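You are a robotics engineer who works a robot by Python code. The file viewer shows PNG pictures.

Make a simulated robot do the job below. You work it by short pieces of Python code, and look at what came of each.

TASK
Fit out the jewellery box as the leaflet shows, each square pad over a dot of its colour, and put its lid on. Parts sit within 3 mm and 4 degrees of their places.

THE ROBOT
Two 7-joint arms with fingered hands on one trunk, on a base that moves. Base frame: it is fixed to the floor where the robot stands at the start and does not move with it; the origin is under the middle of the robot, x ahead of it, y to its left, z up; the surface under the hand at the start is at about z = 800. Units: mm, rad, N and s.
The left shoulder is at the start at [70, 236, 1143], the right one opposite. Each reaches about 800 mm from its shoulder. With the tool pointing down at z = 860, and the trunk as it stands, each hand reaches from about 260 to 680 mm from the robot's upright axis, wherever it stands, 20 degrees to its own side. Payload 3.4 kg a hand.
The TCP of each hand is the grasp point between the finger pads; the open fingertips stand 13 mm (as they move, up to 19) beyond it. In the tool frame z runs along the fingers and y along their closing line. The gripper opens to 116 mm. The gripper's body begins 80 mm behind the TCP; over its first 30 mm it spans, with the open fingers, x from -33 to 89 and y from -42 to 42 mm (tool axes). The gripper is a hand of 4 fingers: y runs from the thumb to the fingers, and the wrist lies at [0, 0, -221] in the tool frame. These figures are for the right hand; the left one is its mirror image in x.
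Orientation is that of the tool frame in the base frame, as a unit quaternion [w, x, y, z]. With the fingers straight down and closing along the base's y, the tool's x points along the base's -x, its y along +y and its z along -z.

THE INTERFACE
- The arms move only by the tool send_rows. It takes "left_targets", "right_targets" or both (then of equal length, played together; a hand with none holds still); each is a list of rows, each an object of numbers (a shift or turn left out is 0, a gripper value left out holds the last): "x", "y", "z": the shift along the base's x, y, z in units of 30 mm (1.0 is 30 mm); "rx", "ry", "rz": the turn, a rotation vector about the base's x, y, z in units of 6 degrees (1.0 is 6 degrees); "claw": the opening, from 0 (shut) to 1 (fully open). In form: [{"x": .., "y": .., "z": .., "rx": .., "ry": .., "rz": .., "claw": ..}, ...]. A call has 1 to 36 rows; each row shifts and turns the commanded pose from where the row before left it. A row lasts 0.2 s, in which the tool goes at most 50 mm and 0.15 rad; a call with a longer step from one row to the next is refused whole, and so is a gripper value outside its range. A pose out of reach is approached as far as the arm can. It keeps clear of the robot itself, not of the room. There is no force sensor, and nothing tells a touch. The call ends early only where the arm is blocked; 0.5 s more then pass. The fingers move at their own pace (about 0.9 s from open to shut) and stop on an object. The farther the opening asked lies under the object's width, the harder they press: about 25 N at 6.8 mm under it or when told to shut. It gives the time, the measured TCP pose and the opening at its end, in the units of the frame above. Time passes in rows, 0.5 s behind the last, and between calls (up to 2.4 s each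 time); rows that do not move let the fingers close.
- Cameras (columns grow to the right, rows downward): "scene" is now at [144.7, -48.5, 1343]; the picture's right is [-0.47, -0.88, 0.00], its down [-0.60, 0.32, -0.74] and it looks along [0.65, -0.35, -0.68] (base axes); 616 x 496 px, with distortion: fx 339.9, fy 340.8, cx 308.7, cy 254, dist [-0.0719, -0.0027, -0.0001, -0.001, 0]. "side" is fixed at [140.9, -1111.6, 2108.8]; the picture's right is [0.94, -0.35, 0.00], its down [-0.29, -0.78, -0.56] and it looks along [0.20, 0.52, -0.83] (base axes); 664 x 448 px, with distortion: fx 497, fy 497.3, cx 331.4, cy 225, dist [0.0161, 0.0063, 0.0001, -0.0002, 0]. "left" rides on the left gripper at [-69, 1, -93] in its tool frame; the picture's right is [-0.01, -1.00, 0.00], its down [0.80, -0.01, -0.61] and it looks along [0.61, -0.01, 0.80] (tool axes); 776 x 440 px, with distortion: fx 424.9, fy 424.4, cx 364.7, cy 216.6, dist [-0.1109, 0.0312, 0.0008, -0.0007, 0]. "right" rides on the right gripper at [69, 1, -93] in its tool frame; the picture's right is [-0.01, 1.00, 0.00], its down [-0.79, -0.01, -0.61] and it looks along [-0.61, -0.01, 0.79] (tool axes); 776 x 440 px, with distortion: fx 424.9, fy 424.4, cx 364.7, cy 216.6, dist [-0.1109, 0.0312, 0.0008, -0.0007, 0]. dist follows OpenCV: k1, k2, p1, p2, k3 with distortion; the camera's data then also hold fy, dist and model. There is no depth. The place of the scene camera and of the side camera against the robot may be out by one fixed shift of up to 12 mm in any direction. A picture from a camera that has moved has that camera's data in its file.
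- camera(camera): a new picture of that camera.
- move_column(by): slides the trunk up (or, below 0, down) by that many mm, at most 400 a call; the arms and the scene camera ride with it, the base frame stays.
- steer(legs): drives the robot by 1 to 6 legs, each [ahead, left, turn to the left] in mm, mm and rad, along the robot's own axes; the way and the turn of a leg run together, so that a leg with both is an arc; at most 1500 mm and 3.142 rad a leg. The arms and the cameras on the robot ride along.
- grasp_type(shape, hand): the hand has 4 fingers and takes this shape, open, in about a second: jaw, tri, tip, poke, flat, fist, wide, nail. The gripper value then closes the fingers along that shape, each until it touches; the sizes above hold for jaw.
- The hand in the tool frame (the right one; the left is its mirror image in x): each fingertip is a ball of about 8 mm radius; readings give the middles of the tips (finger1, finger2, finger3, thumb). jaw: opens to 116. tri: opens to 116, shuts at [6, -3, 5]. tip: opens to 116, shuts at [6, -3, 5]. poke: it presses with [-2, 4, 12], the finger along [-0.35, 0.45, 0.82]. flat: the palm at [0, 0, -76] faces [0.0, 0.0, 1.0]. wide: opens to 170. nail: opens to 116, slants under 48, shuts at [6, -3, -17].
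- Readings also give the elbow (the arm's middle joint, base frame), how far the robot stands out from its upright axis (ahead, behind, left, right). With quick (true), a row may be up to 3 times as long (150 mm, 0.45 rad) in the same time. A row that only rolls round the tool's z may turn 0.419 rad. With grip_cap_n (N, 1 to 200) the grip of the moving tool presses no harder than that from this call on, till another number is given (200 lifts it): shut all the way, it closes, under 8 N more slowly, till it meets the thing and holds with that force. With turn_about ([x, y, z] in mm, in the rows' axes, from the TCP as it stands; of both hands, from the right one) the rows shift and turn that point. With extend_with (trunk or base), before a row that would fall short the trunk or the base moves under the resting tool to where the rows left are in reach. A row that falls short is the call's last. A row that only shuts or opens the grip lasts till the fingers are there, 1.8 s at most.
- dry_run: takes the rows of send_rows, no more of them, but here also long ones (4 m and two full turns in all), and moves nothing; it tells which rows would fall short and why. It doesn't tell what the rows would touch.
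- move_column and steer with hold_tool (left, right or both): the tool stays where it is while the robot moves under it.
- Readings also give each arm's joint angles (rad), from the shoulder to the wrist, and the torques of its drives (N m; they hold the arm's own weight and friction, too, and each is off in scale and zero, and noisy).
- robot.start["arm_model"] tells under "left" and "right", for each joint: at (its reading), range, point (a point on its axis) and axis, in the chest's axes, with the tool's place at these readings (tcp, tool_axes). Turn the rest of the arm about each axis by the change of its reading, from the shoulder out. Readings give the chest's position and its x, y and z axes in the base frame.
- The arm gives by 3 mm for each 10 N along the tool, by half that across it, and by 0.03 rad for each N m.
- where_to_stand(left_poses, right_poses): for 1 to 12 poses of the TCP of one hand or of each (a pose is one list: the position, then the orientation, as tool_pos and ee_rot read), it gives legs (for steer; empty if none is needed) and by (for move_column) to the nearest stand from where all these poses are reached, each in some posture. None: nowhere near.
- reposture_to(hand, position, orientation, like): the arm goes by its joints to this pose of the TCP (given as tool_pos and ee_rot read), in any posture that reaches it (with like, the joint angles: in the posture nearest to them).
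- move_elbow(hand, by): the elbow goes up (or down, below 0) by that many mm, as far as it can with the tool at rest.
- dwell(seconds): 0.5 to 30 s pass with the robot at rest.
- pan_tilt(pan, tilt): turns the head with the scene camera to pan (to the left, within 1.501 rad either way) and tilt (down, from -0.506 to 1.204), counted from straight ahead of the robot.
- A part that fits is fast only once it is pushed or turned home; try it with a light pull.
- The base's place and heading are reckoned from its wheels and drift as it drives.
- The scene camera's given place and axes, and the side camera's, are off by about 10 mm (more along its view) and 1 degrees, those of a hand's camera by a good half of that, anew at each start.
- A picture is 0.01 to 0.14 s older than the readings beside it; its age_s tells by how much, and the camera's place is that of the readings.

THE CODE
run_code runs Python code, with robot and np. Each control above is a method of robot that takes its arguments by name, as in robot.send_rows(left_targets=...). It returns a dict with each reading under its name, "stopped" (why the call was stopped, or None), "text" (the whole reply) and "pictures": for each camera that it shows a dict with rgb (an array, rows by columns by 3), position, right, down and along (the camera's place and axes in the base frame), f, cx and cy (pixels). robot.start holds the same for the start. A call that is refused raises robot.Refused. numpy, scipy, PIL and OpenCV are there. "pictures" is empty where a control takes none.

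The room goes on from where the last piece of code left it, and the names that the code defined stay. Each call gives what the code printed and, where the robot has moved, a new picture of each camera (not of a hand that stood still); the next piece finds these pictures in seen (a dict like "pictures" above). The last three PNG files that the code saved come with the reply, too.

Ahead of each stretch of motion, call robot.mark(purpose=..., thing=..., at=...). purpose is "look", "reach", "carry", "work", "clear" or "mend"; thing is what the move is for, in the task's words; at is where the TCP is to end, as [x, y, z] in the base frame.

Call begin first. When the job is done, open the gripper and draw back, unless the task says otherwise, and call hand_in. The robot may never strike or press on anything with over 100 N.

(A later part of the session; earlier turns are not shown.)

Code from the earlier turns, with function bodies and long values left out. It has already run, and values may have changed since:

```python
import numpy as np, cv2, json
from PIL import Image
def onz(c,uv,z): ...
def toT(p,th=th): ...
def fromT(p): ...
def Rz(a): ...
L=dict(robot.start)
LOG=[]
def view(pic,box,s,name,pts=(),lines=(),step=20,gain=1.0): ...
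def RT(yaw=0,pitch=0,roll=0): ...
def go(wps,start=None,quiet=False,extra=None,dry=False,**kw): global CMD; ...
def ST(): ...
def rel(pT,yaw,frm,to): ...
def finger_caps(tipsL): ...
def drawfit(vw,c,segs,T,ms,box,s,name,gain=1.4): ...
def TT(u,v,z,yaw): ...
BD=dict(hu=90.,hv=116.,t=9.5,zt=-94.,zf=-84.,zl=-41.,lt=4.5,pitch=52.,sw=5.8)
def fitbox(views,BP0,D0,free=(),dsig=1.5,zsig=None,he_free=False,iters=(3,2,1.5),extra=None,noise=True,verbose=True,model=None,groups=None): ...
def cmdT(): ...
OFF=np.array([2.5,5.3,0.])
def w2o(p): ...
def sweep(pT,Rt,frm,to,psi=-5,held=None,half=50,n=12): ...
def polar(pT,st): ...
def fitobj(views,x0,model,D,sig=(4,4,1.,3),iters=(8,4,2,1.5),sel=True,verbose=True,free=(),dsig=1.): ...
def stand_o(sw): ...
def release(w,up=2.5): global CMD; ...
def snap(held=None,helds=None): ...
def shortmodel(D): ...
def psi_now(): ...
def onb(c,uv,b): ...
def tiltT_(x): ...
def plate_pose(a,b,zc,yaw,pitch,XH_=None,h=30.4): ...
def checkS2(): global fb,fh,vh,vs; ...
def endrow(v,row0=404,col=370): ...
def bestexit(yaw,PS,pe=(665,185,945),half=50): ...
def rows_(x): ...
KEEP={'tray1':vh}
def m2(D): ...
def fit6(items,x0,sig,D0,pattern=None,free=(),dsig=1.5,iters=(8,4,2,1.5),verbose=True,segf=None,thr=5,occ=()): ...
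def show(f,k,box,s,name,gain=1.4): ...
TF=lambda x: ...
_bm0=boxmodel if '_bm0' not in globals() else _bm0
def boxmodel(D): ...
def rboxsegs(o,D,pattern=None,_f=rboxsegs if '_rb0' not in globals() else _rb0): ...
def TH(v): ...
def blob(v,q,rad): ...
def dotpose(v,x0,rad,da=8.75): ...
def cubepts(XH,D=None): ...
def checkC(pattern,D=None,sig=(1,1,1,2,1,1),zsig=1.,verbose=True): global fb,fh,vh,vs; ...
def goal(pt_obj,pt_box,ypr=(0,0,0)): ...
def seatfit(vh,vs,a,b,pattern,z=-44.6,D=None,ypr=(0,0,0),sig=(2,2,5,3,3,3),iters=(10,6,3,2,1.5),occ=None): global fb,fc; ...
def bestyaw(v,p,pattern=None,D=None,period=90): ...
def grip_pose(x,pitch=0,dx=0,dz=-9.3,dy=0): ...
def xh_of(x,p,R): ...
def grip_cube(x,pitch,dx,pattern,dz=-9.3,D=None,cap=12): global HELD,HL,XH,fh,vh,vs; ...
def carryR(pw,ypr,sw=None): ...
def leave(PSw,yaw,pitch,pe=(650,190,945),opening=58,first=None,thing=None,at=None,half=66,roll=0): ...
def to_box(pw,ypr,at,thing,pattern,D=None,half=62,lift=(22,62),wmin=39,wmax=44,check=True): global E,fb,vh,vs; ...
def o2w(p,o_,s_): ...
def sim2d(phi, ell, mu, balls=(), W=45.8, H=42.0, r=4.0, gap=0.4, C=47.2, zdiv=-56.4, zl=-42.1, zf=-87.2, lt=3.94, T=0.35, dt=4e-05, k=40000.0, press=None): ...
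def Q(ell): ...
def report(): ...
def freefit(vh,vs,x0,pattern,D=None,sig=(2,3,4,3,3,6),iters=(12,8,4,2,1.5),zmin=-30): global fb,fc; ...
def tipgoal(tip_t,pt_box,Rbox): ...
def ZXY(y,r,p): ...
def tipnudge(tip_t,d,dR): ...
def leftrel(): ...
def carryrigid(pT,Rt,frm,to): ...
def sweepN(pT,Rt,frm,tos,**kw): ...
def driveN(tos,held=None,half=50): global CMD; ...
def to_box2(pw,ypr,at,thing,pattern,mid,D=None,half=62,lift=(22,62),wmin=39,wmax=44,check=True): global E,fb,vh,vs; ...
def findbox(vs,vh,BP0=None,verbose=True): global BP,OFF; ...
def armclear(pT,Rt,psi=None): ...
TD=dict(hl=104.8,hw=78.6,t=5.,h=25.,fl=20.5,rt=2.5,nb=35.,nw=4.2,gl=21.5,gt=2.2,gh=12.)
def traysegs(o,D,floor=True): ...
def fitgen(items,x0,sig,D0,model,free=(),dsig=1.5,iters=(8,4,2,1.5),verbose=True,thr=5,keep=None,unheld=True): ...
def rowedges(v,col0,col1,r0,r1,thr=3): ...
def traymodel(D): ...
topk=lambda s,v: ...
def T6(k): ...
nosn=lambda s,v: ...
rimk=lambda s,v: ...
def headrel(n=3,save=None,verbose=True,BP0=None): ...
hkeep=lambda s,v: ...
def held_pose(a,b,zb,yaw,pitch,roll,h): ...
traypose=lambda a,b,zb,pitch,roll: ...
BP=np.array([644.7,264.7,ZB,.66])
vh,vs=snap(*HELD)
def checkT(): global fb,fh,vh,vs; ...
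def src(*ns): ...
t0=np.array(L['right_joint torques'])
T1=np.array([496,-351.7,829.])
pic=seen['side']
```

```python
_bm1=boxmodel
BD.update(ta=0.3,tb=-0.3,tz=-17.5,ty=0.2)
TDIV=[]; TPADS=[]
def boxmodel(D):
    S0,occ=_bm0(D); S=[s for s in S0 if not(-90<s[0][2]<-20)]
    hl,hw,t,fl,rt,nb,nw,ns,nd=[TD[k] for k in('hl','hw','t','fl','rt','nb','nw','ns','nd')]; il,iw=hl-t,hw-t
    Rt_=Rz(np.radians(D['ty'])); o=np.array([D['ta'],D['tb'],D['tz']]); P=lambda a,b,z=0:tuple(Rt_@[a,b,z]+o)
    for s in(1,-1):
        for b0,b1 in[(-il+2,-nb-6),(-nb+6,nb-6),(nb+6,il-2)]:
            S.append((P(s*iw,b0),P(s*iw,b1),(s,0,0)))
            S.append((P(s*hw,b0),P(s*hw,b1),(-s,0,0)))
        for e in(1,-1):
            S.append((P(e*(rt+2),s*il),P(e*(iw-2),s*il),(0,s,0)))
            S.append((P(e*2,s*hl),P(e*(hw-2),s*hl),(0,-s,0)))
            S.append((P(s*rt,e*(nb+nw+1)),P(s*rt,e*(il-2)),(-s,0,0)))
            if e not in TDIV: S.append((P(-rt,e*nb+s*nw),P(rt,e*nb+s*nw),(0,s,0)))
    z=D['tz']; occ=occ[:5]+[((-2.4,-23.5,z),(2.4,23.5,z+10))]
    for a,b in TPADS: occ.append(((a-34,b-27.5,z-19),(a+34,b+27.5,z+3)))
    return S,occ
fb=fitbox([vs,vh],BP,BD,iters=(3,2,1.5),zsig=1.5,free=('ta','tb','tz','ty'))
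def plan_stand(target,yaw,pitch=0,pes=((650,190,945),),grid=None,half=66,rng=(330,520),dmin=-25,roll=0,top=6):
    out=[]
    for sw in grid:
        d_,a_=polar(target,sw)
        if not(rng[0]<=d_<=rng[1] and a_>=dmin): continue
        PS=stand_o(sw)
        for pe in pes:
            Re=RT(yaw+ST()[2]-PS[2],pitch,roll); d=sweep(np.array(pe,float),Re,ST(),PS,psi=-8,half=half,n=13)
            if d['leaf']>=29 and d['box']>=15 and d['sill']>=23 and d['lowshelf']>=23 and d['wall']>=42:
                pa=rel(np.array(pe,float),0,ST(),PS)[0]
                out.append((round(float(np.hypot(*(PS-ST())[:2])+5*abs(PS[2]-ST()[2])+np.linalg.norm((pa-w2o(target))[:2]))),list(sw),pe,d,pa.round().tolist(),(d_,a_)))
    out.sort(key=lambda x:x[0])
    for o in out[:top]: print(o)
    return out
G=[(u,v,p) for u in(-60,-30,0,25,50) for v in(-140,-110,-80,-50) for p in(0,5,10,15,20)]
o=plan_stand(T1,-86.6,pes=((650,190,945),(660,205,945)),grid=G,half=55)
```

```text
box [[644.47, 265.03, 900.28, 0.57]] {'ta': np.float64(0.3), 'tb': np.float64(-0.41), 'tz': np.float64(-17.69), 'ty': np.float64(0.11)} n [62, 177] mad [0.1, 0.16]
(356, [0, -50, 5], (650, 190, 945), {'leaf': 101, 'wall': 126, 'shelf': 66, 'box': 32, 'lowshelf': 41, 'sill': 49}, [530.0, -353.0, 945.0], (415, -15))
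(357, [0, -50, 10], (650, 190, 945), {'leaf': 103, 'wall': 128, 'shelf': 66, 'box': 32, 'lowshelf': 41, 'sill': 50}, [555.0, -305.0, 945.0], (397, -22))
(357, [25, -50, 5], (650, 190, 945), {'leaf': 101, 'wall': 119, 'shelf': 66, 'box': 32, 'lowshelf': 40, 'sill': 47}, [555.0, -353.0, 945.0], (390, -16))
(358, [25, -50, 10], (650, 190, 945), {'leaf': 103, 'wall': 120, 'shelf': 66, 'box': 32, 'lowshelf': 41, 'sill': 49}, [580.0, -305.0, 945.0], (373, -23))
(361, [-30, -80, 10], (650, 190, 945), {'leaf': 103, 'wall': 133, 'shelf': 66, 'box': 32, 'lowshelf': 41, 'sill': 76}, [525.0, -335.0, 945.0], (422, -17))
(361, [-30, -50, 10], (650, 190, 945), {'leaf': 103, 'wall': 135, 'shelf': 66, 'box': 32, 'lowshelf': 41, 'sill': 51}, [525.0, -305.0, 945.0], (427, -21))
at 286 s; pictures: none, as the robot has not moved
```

```python
PSw=[-30,-50,10]; pe=(638,187,945)
PS=stand_o(PSw); Re=RT(-86.6+ST()[2]-PS[2]+1.4)
print(psi_now(), sweep(np.array(pe,float),Re,ST(),PS,psi=psi_now(),half=50,n=25), armclear(pe,Re))
p=cmdT()
go([(p+[0,0,20],None,16),(p+[0,0,50],None,32),(np.array(pe,float),Re,42)],blend=25,w=.14,dry=True)
```

```text
-14.999999999999998 {'leaf': 92, 'wall': 147, 'shelf': 66, 'box': 32, 'lowshelf': 41, 'sill': 51} (array([ 565., -109., 1149.]), {'leaf': 93, 'wall': 152, 'shelf': 93})
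20 every row is in reach
at 286 s; pictures: scene, side
```

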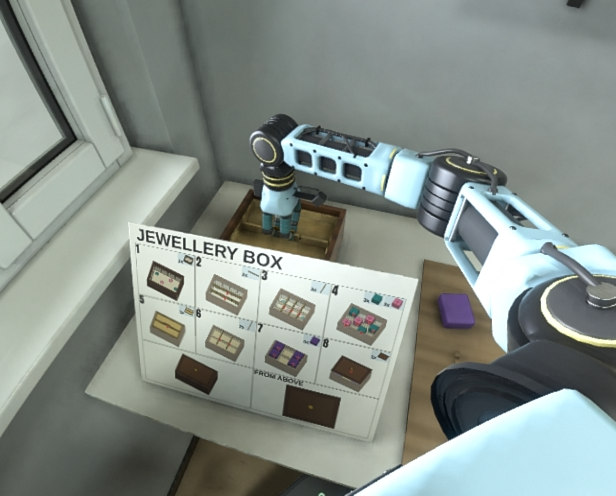

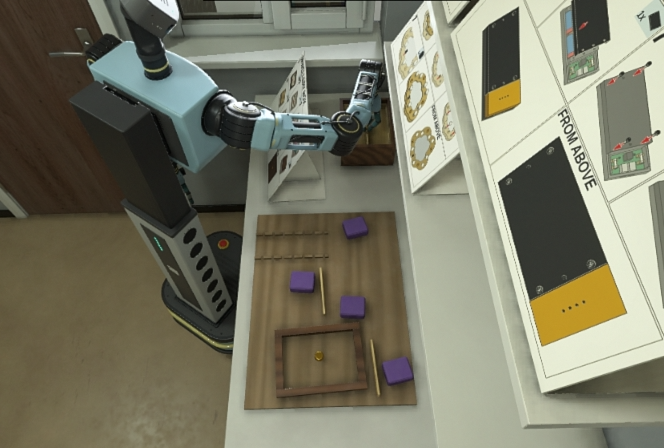

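```python
robot.mark(purpose='clear',thing='tray',at=[float(q) for q in fromT(np.array(pe,float))])
release(13,0.5)
HELD=(None,None); HL=None
vh,vs=snap(); KEEP['trayrel']=vh
fb=fitbox([vs,vh],BP,BD,iters=(3,2,1.5),zsig=1.5,free=('ta','tb','tz','ty'))
assert abs(fb['D']['tz']+17.6)<1.2
vs=leave(PSw,-85.2,0,pe=pe,opening=18,thing='tray divider',at=T1,half=50)
vh,vs=snap(); print(cmdT())
```

```text
width 10.5
box [[645.04, 264.26, 900.51, 0.51]] {'ta': np.float64(0.08), 'tb': np.float64(0.1), 'tz': np.float64(-17.75), 'ty': np.float64(0.21)} n [104, 398] mad [0.18, 0.18]
plan {'leaf': 92, 'wall': 147, 'shelf': 66, 'box': 32, 'lowshelf': 41, 'sill': 51} [ 514.6 -299.1  945. ] (427, -21)
t 292.6 right T [637.1 187.2 943. ] ypr [-40.7   0.5  -0.4] w 17.1 elbowT [ 565.9 -112.7 1151.3] q [0.913, 1.101, -0.918, 1.651, 1.306, -1.641, 0.562] base [60.3, -34.3, 0.619] chest z 1225.3
  err [-0.9  0.2 -2. ] tips [[18.7, 16.9, 5.0], [-19.6, 16.4, 5.6], [-18.9, -16.7, 4.5], [18.8, -17.4, 4.8]]
sweep {'leaf': 92, 'wall': 147, 'shelf': 66, 'box': 32, 'lowshelf': 41, 'sill': 51}
t 294.9 right T [ 509.4 -301.   941.5] ypr [-85.3   0.6  -0.4] w 17.1 elbowT [ 251.8 -460.6 1148.9] q [0.913, 1.101, -0.918, 1.649, 1.306, -1.639, 0.56] base [-45.0, -27.2, -0.163] chest z 1225.6
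stand [-32.7 -41.2  11.1]
  err [-1.6  0.9 -3.5]
OFF [-6.3, 3.9, 1.33, 3.11] 216 mad 0.18
[ 509.4 -301.   945. ]
at 295 s; pictures: scene, right, left, side
```

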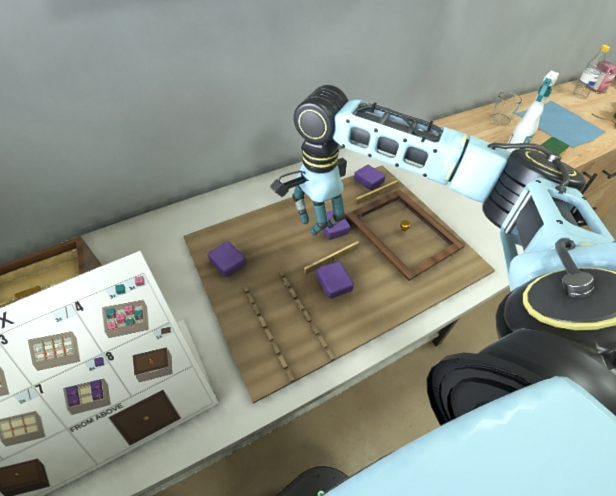

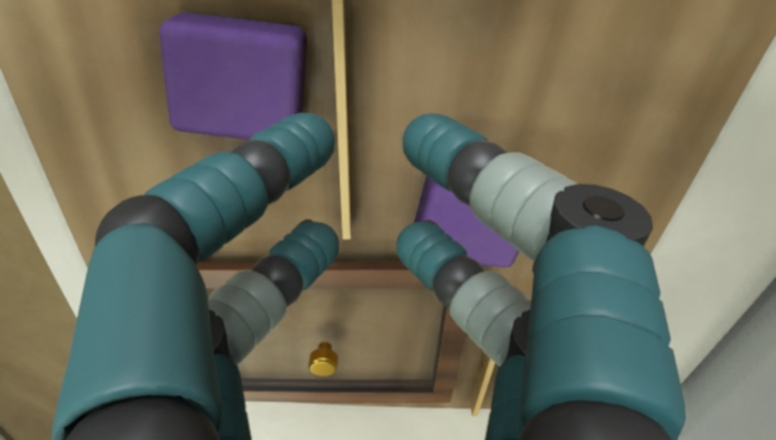

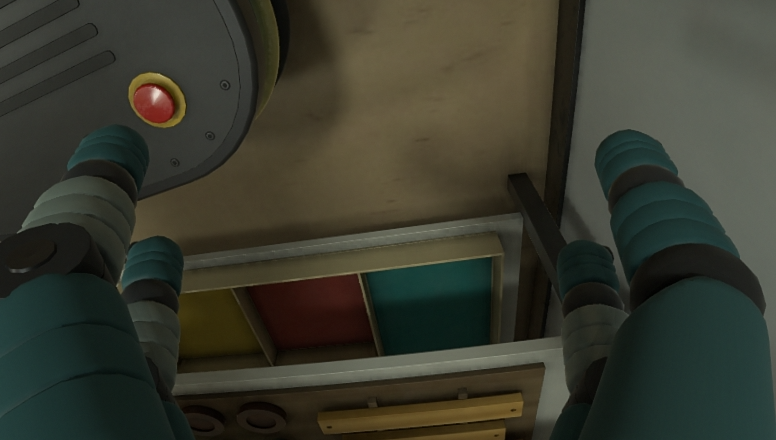

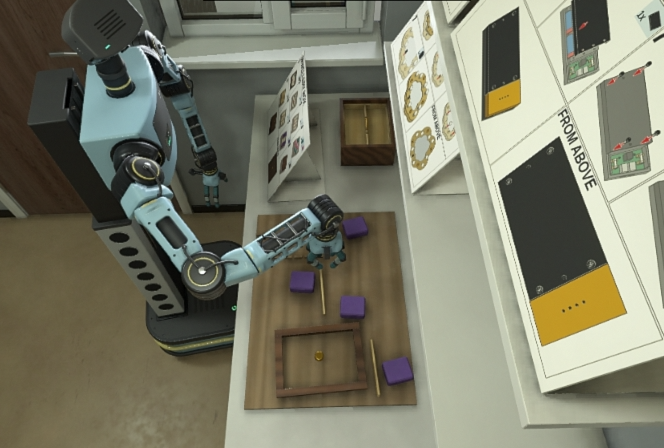

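```python
KEEP['T1a']=vh; KEEP['T1a_s']=vs; KEEP['T1a_off']=(OFF.copy(),ST())
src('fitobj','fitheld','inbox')
VD={'hl':73.2,'h':19.4,'ht':2.47,'c':1.5}
x0=np.r_[w2o(T1),-86.6+OFF[2]]; print(x0)
f=fitgen([(vh,vh.cam(),TF)],x0,[4,4,.5,3],VD,m2,iters=(10,6,3,2,1.5))
show(f,0,(260,0,440,260),4,'a.png')
fs=fitgen([(vs,vs.cam(),TF)],np.r_[x0[:2],x0[2]+3,x0[3]],[4,4,1,3],VD,shortmodel,iters=(6,3,2,1.5),free=('hl','h'))
show(fs,0,(290,220,380,300),9,'b.png')
PD={'hx':33.5,'hy':26.5,'h':22.,'r':4.}
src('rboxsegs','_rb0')
```

```text
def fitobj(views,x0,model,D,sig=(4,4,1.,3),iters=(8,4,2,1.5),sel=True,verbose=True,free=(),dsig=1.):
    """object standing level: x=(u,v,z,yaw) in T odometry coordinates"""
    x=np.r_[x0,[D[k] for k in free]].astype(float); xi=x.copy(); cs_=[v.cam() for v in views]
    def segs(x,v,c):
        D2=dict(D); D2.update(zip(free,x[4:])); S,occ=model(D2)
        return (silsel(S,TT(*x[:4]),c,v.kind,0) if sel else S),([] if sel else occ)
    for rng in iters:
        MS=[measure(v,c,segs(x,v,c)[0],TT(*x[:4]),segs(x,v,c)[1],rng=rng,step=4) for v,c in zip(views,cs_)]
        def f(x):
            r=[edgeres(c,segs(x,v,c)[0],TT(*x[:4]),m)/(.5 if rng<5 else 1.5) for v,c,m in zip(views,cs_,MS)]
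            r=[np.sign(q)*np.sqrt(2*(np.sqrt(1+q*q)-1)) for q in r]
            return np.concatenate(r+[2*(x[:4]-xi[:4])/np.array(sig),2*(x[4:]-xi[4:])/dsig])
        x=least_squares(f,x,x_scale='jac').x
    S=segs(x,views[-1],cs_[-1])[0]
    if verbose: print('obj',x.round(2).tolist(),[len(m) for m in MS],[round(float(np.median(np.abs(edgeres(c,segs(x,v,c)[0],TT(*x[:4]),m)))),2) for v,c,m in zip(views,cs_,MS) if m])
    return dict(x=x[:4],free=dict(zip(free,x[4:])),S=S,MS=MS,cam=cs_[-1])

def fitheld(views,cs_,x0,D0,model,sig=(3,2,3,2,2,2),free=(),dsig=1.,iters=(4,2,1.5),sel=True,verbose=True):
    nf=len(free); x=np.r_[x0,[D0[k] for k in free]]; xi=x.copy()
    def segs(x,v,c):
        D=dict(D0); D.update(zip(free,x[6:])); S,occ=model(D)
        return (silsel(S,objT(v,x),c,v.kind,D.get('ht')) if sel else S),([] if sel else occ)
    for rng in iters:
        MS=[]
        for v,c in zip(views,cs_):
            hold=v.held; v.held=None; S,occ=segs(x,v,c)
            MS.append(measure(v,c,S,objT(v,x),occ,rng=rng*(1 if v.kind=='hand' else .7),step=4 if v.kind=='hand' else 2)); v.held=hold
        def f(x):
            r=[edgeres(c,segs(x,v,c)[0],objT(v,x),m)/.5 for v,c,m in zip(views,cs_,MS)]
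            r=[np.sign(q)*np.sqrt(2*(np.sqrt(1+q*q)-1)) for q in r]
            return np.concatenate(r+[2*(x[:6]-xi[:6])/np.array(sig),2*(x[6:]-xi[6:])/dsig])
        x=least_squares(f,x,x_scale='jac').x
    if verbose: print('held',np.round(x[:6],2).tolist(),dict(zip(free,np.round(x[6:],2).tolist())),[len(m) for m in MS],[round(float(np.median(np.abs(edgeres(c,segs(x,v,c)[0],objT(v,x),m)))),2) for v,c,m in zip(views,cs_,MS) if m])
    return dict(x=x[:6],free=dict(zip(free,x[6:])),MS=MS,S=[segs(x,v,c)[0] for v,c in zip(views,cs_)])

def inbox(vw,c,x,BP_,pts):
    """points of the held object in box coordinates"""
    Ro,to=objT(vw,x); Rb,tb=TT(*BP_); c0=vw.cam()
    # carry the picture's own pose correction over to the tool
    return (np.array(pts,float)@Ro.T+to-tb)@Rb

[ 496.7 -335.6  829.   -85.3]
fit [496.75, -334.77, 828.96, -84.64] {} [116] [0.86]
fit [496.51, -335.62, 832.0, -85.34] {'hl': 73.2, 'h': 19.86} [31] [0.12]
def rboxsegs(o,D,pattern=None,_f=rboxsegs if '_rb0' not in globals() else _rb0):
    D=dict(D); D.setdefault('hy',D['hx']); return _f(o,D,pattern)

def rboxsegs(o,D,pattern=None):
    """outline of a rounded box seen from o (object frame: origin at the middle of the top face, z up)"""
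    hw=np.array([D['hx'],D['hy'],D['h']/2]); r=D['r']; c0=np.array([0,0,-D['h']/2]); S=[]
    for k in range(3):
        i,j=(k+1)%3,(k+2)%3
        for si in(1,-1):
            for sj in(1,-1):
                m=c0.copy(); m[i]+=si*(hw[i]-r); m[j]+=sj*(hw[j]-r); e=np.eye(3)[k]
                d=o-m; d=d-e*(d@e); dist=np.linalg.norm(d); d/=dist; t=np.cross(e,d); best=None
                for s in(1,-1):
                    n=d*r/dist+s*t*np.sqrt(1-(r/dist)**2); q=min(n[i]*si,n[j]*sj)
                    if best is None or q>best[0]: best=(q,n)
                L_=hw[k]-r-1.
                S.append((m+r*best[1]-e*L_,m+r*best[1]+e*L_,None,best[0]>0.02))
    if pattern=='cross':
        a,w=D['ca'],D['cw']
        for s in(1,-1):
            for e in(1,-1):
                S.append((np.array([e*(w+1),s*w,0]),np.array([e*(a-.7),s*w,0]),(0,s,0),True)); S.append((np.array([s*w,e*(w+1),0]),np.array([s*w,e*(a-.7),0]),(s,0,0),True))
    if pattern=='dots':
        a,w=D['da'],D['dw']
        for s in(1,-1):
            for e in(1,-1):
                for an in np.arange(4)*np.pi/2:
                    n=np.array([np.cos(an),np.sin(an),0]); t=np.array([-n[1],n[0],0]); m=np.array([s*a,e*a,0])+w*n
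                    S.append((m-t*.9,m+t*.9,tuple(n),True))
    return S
at 295 s; pictures: a.png, b.png
```

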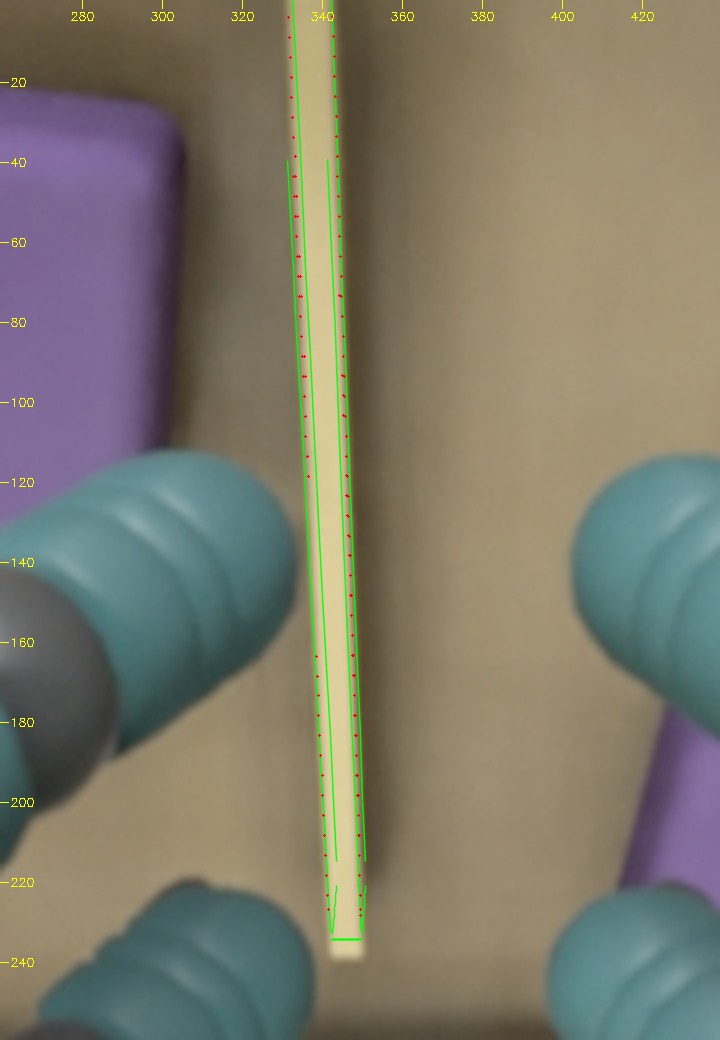

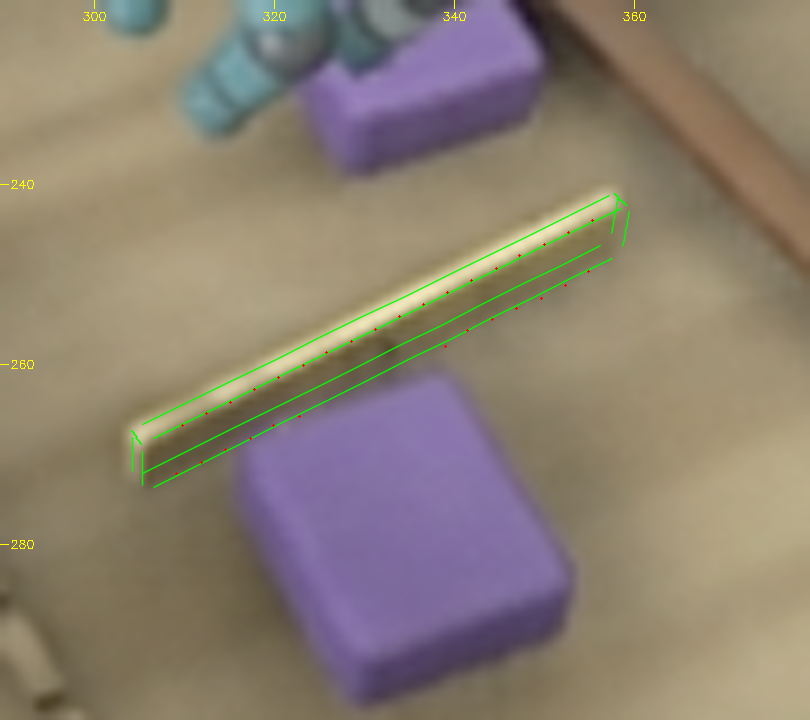

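```python
ks=[k for k,v in KEEP.items() if hasattr(v,'kind') and v.kind=='hand']; print(ks,[k for k in KEEP if k not in ks])
ims=[]
for k in ks:
    im=cv2.resize(KEEP[k].pic['rgb'],(388,220)).copy(); cv2.putText(im,k,(5,20),0,.7,(255,255,0),2); ims.append(im)
while len(ims)%4: ims.append(np.zeros_like(ims[0]))
Image.fromarray(np.vstack([np.hstack(ims[i:i+4]) for i in range(0,len(ims),4)])).save('a.png')
```

```text
['tray1', 's1', 's1grip', 'grid', 'p1pre', 'p1grip', 'lid1', 't1pre', 'lid2', 't2pre', 'lid3', 't3pre', 'far', 'p3pre', 'six', 'traypre', 'traygrip', 'trayrel', 'T1a'] ['grid_s', 'board_s', 'board_off', 'lid1_s', 'lid1_off', 'lid2_s', 'lid2_off', 'lid3_s', 'lid3_off', 'far_s', 'far_off', 'six_s', 'T1a_s', 'T1a_off']
at 295 s; pictures: a.png
```

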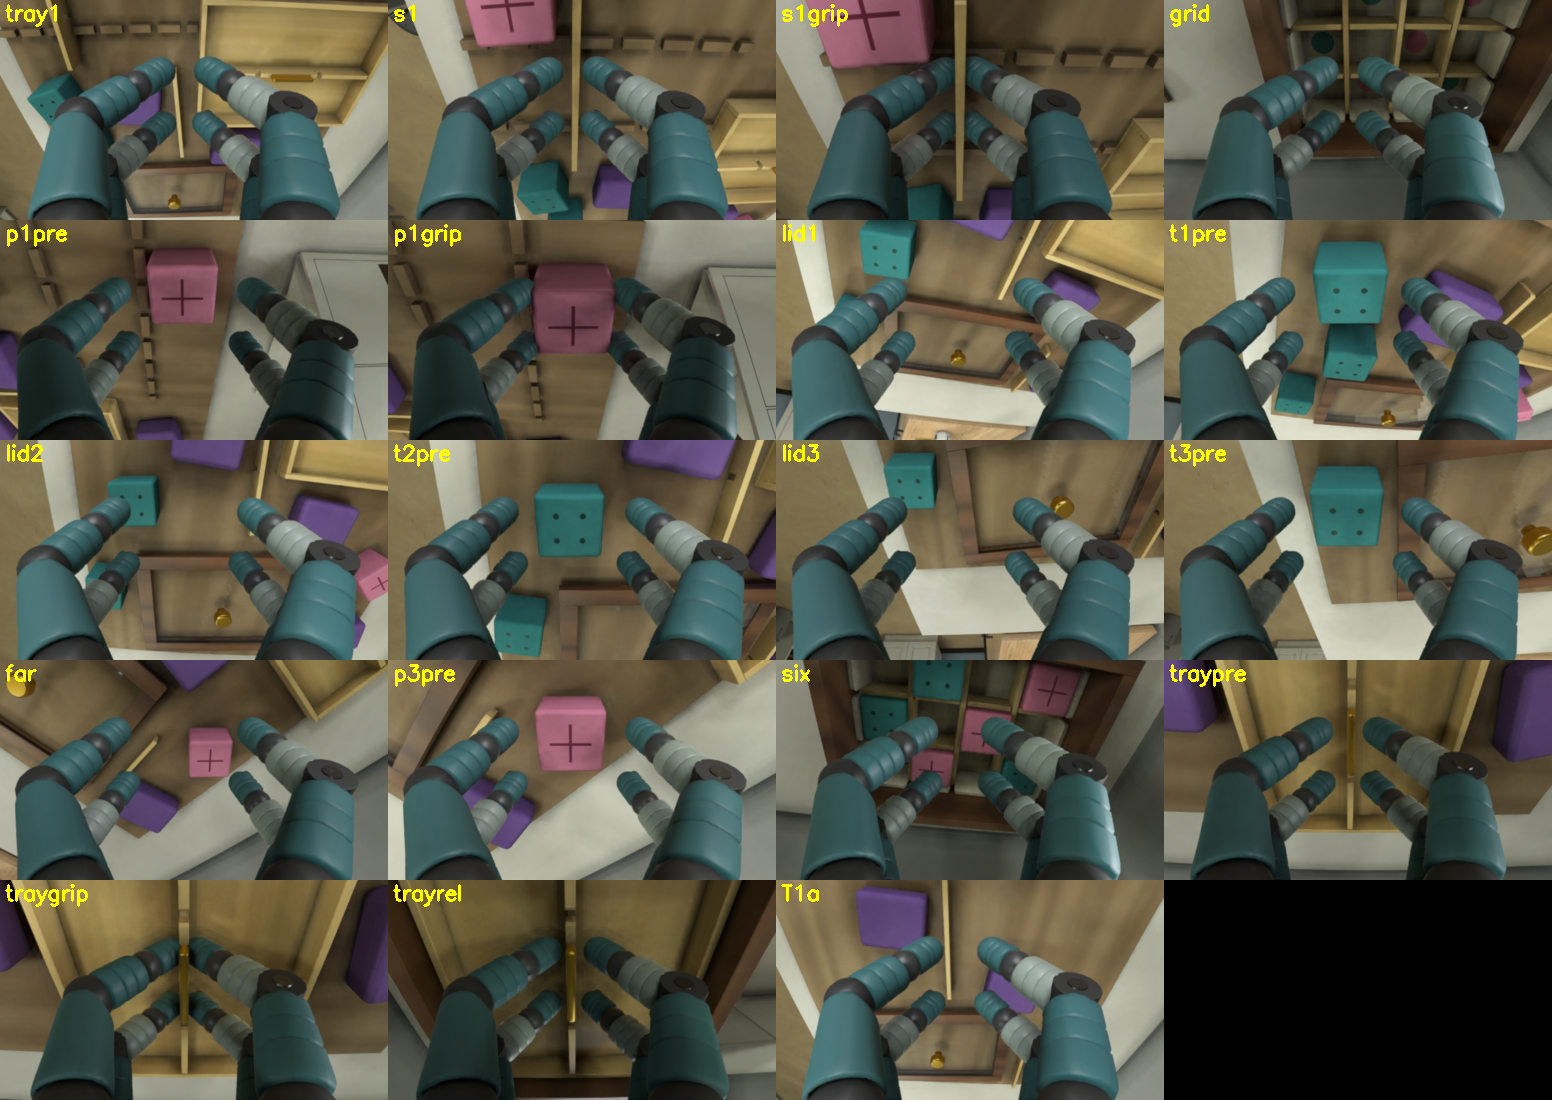

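```python
a=view(KEEP['tray1'].pic,(310,110,410,330),4,None,gain=1.3); b=view(KEEP['lid1'].pic,(420,0,560,180),5,None,gain=1.3); c=view(KEEP['t2pre'].pic,(640,0,776,290),3,None,gain=1.3)
H_=900; pad=lambda im:np.pad(im,((0,H_-im.shape[0]),(0,5),(0,0)))
Image.fromarray(np.hstack([pad(a),pad(b),pad(c)])).save('a.png')
a=view(KEEP['far'].pic,(180,130,340,260),5,None,gain=1.3); b=view(KEEP['p3pre'].pic,(120,80,240,200),6,None,gain=1.3)
Image.fromarray(np.hstack([pad(a),pad(b)])).save('b.png')
```

```text
at 295 s; pictures: a.png, b.png
```

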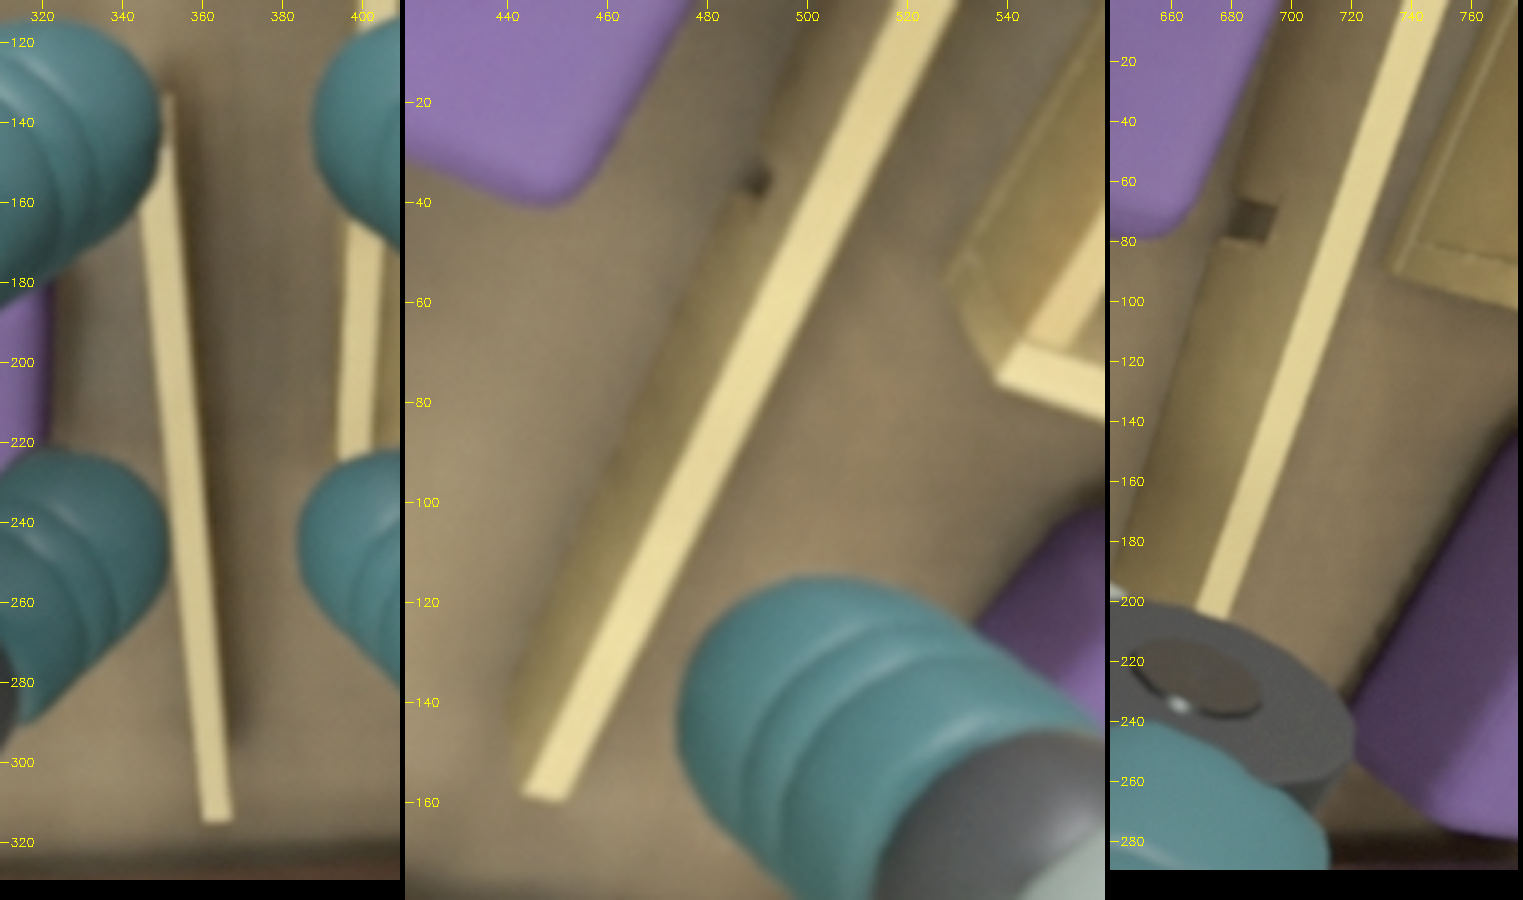

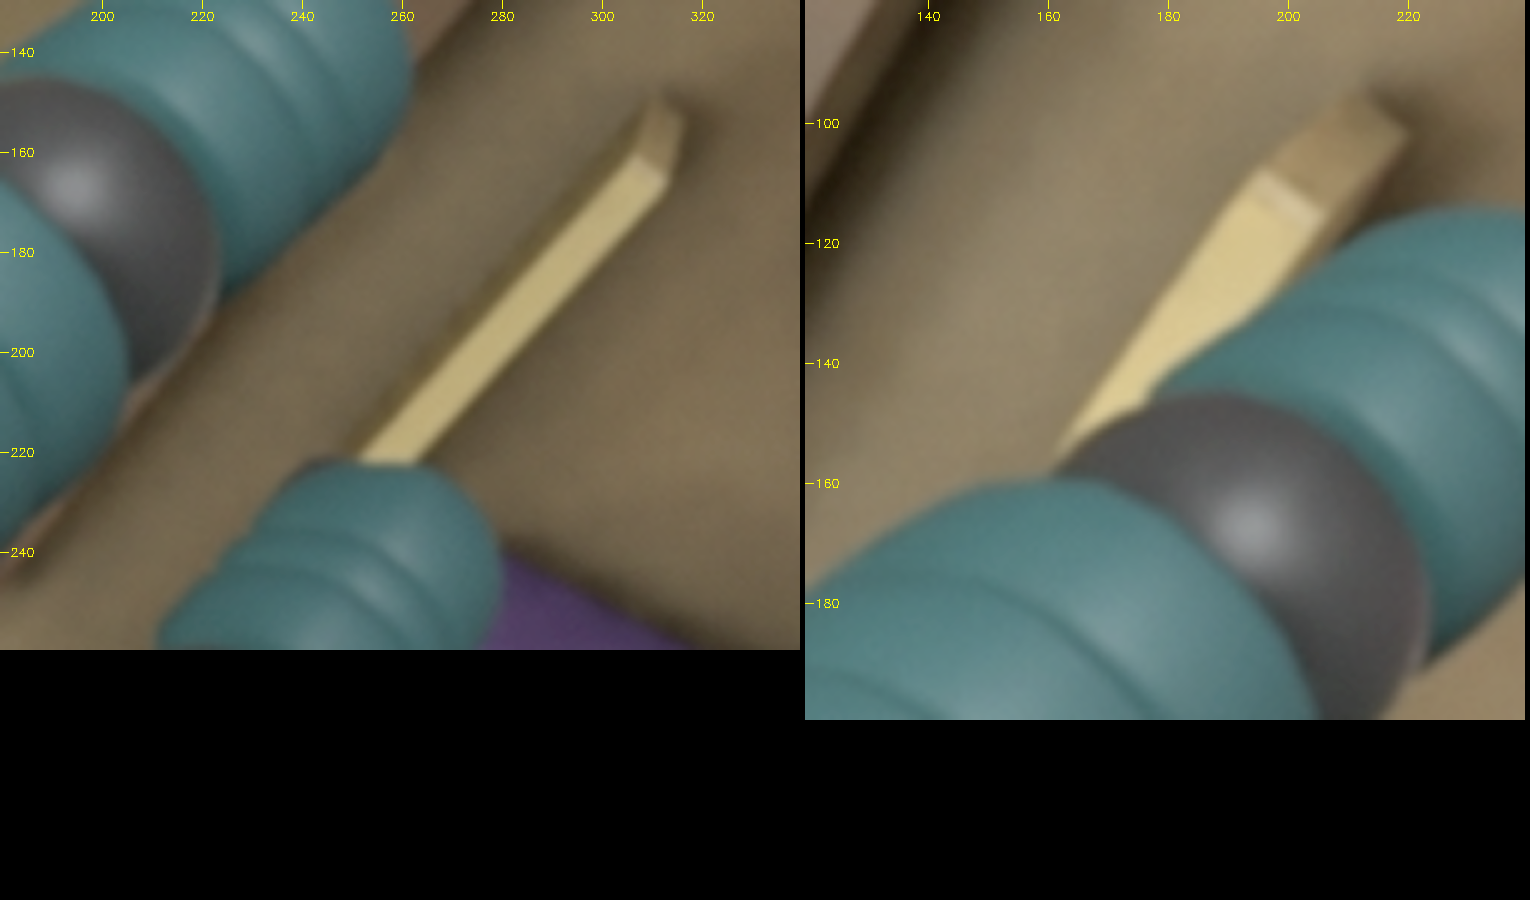

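```python
v=KEEP['tray1']; c=v.cam()
print(rowedges(v,350,353,125,155,2), rowedges(v,361,366,305,325))
for z in (828,829,830):
    A_=toT(onz(c,[349.5,145.5],z-1.7)); B_=toT(onz(c,[363.7,314.9],z-.0)); print(z,A_,B_,np.linalg.norm((A_-B_)[:2]))
print(toT(onz(c,[350.5,133],809.5+1.7)),toT(onz(c,[350.5,133],809.5)))
# current picture: plate by silhouette
f=fitobj([vh],np.r_[496.7,-338,829,-85.3],m2,VD,sig=(4,4,.3,3),iters=(6,4,2,1.5))
drawfit(vh,f['cam'],f['S'],TT(*f['x']),f['MS'][0],(300,0,400,260),4,'a.png')
g=fit6([(vh,vh.cam(),TF)],np.r_[w2o([432,-318,831]),0],[5,5,.5,8],PD,free=('hx','hy','h','r'),dsig=2,iters=(12,8,4,2,1.5))
show(g,0,(140,0,340,160),5,'b.png')
```

```text
[(np.float64(128.7), -20), (np.float64(133.3), 44), (np.float64(139.6), -20), (np.float64(146.6), 76)] [(np.float64(314.9), -184), (np.float64(320.7), -30)]
828 [ 488.8 -280.   826.3] [ 497.  -426.8  828. ] 147.1068241655466
829 [ 488.9 -279.4  827.3] [ 497.  -425.6  829. ] 146.42038805276047
830 [ 488.9 -278.9  828.3] [ 497.  -424.4  830. ] 145.73395194208067
[ 489.  -279.5  811.2] [ 488.9 -280.3  809.5]
obj [497.63, -337.92, 829.04, -85.14] [81] [0.34]
fit [436.2, -306.42, 831.0, -3.44] {'hx': np.float64(34.48), 'hy': np.float64(26.06), 'h': np.float64(22.0), 'r': np.float64(3.95)} [60] [0.05]
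at 295 s; pictures: a.png, b.png
```

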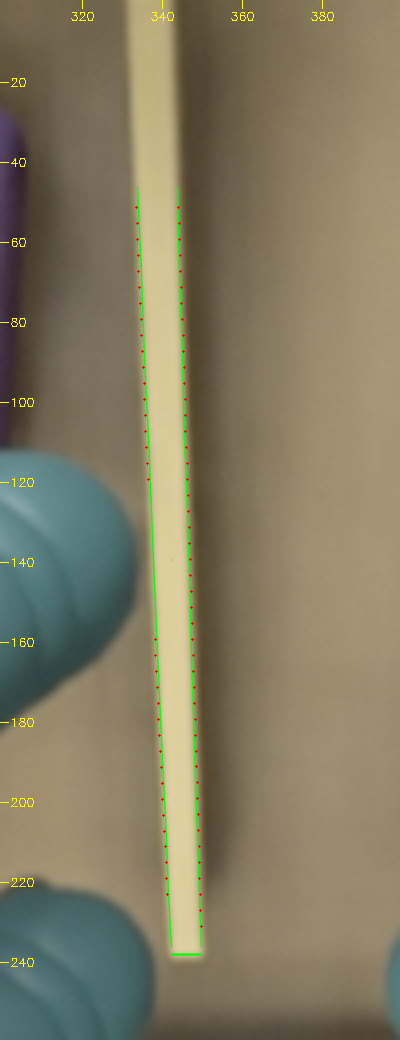

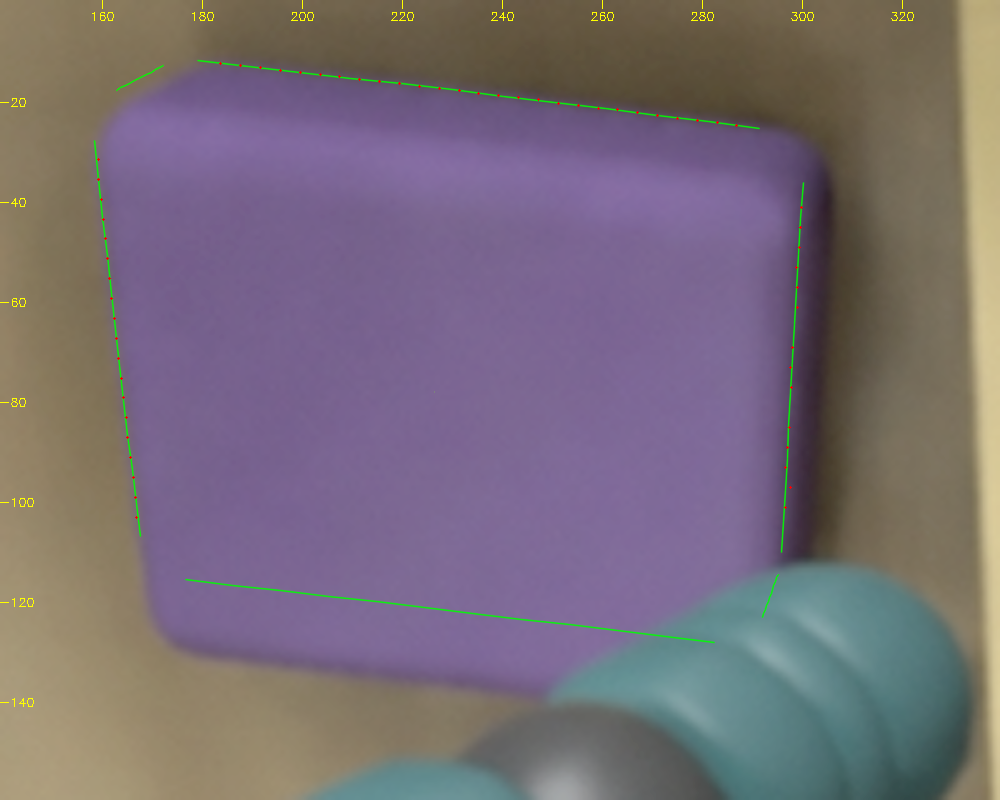

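```python
PD={'hx':34.,'hy':28.5,'h':22.,'r':4.}
g=fit6([(vh,vh.cam(),TF)],np.r_[436.5,-309.5,831,-3.4],[5,5,.5,8],PD,free=('hx','hy','h','r'),dsig=2,iters=(8,4,2,1.5))
show(g,0,(140,0,340,160),5,'b.png')
for nm,p0,y0 in[('a',[432,-318,831],-4),('b',[598,-135,831],12)]:
    g2=fit6([(vs,vs.cam(),TF)],np.r_[w2o(p0)+[0,0,3],y0],[5,5,1.5,8],PD,free=('hx','hy','h'),dsig=3,iters=(8,5,3,2,1.5))
    if nm=='a': A_=drawfit(vs,g2['items'][0][1],g2['S'][0],TF(g2['x']),g2['MS'][0],(305,250,370,305),10,None)
    else: B_=drawfit(vs,g2['items'][0][1],g2['S'][0],TF(g2['x']),g2['MS'][0],(195,230,260,285),10,None)
Image.fromarray(np.hstack([A_,B_])).save('a.png')
```

```text
fit [435.96, -311.11, 831.03, -3.48] {'hx': np.float64(34.29), 'hy': np.float64(30.57), 'h': np.float64(22.22), 'r': np.float64(3.27)} [74] [0.06]
fit [441.2, -307.91, 834.68, -4.33] {'hx': np.float64(36.0), 'hy': np.float64(28.96), 'h': np.float64(21.47)} [40] [0.08]
fit [599.18, -122.89, 834.5, 14.25] {'hx': np.float64(36.45), 'hy': np.float64(26.85), 'h': np.float64(21.84)} [33] [0.08]
at 295 s; pictures: b.png, a.png
```

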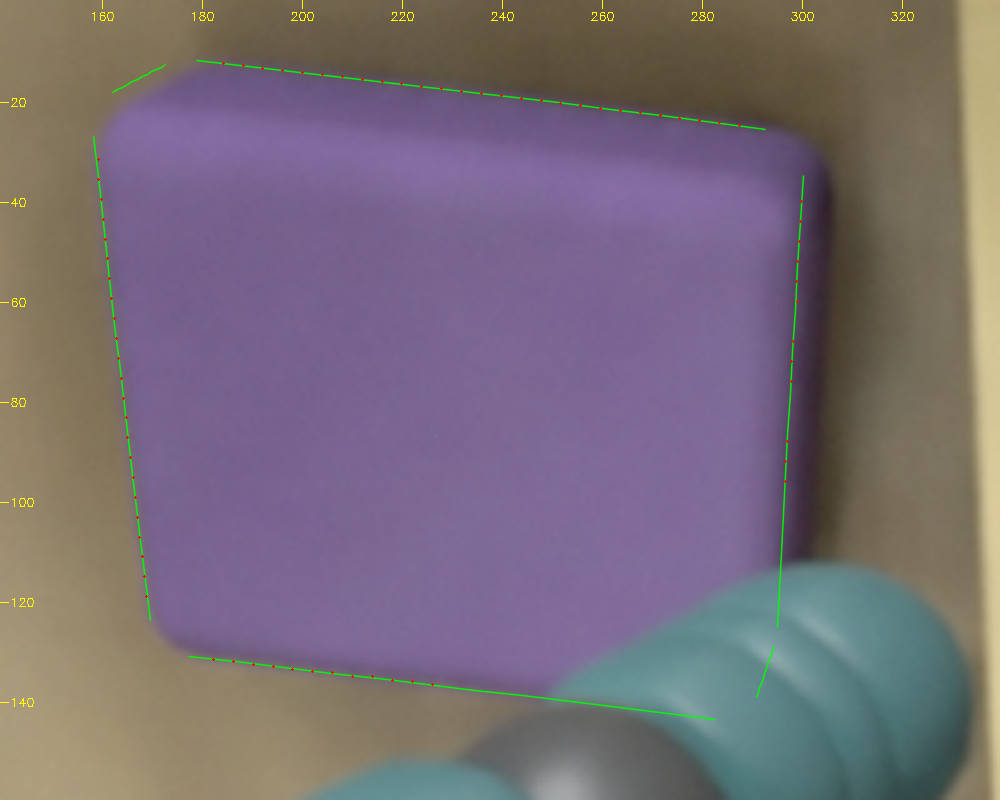

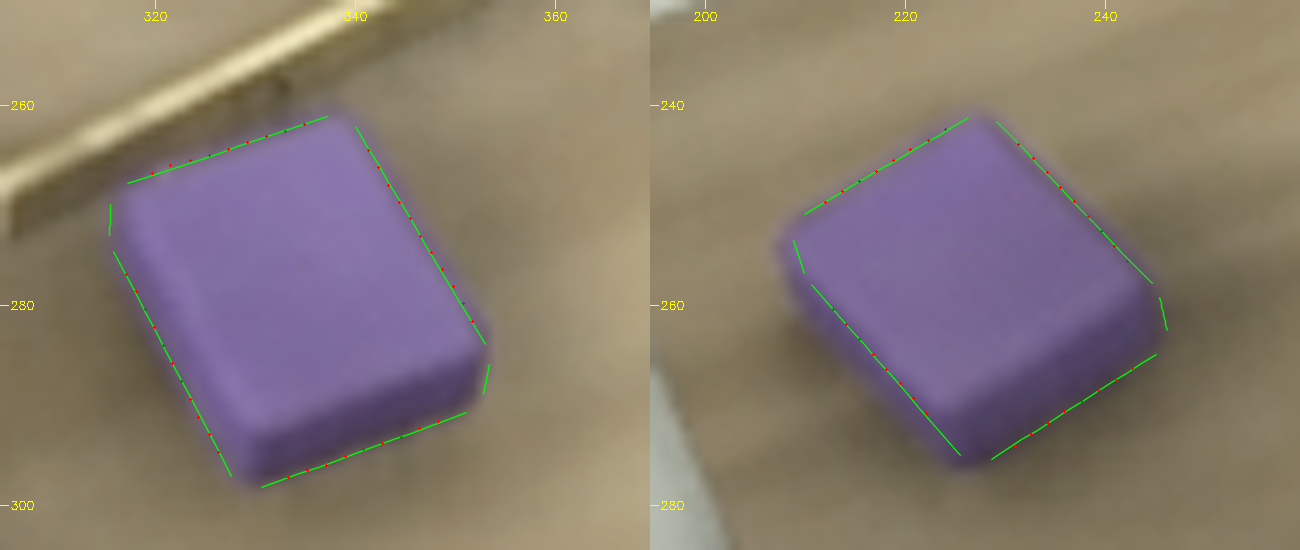

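```python
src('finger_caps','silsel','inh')
print(L['right_fingertips'])
for c_ in finger_caps(L['right_fingertips']): print(c_)
# multi-view size of this pad
print(KEEP['lid1_off'],KEEP['lid2_off'])
g=fit6([(vh,vh.cam(),TF)],np.r_[437.5,-311,833,-3.4],[5,5,2,8],{'hx':35.5,'hy':29.5,'h':24.,'r':4.},free=('hx','hy','h','r'),dsig=2,iters=(4,2,1.5))
show(g,0,(140,0,340,160),5,'b.png')
```

```text
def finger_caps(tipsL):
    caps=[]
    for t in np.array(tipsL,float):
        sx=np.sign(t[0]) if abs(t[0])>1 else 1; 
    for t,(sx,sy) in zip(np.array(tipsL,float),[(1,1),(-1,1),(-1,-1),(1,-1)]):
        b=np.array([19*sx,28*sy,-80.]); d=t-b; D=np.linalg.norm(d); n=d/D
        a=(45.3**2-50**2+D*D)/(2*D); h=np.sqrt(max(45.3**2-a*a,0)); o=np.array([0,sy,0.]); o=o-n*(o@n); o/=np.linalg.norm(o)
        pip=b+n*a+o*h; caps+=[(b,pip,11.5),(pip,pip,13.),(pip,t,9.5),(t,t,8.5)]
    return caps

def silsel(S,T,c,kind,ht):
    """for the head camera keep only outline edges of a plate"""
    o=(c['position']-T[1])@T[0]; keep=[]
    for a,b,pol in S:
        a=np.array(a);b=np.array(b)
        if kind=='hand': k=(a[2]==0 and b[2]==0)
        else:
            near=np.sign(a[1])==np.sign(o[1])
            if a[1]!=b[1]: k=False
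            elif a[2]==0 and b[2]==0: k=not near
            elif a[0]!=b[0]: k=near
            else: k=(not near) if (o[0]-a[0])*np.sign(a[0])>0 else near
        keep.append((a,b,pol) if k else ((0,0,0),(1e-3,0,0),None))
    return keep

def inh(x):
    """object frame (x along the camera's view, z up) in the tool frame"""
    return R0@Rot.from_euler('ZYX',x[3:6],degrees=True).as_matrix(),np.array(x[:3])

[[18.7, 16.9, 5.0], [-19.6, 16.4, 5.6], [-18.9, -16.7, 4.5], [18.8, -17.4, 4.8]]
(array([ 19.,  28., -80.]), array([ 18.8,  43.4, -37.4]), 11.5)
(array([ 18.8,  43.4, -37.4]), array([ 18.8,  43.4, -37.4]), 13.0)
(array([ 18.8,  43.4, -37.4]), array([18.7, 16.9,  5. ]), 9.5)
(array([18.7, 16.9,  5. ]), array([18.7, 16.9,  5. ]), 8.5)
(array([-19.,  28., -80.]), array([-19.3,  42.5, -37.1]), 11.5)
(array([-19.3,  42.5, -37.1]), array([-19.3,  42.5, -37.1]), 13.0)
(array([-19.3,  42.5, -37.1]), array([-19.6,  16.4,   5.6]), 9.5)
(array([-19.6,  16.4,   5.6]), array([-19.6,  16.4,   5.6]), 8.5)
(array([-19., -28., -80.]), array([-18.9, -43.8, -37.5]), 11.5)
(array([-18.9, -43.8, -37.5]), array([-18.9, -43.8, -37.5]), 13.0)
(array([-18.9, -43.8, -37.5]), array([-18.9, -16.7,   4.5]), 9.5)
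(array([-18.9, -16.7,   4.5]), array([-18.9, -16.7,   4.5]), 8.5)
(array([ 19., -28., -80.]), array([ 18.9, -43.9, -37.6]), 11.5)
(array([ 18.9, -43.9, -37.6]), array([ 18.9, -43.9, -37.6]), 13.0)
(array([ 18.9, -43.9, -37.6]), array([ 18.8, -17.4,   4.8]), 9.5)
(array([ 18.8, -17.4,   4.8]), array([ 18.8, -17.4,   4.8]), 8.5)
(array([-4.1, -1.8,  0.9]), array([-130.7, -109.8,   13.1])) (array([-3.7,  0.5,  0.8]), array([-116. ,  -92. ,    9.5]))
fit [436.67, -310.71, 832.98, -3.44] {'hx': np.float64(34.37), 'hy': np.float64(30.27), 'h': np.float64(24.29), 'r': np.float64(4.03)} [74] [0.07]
at 295 s; pictures: b.png
```

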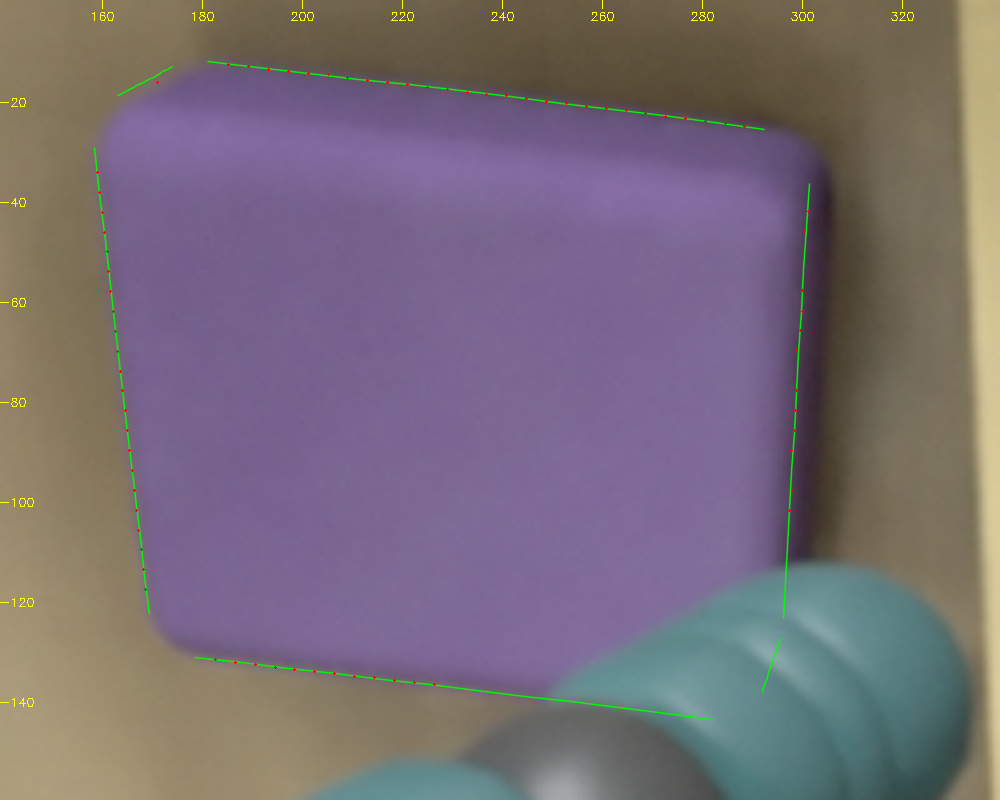

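```python
xp=np.array([497.5,-337.0,830.,-85.14])
pg,Rg=grip_pose(xp,0,38,-6); print(pg)
go([(pg+[0,0,24],Rg)],v=36,claw=16/116)
vh,vs=snap(); KEEP['T1b']=vh
f=fitobj([KEEP['T1a'],vh],xp,m2,VD,sig=(4,4,3,3),iters=(8,4,2,1.5),free=('ht',))
f1=fitobj([vh],f['x'],m2,VD,sig=(4,4,.3,3),iters=(4,2,1.5))
drawfit(vh,f1['cam'],f1['S'],TT(*f1['x']),f1['MS'][0],(200,0,560,300),3,'a.png');
```

```text
[ 500.7 -374.9  828.8]
t 296.5 right T [ 498.9 -373.6  848.4] ypr [-85.3   0.4  -0.4] w 15.4 elbowT [ 221.8 -479.  1142. ] q [0.71, 1.183, -0.948, 1.497, 1.3, -1.361, 0.358] base [-45.0, -27.2, -0.163] chest z 1225.6
  err [-1.8  1.2 -4.4] tips [[18.5, 15.7, 5.2], [-19.1, 16.0, 5.1], [-19.8, -15.9, 4.9], [18.8, -16.0, 4.4]]
obj [497.27, -343.58, 819.21, -85.14, 2.75] [77, 128] [0.19, 0.11]
obj [497.23, -343.37, 819.47, -85.12] [128] [0.8]
at 297 s; pictures: scene, right, side, a.png
```

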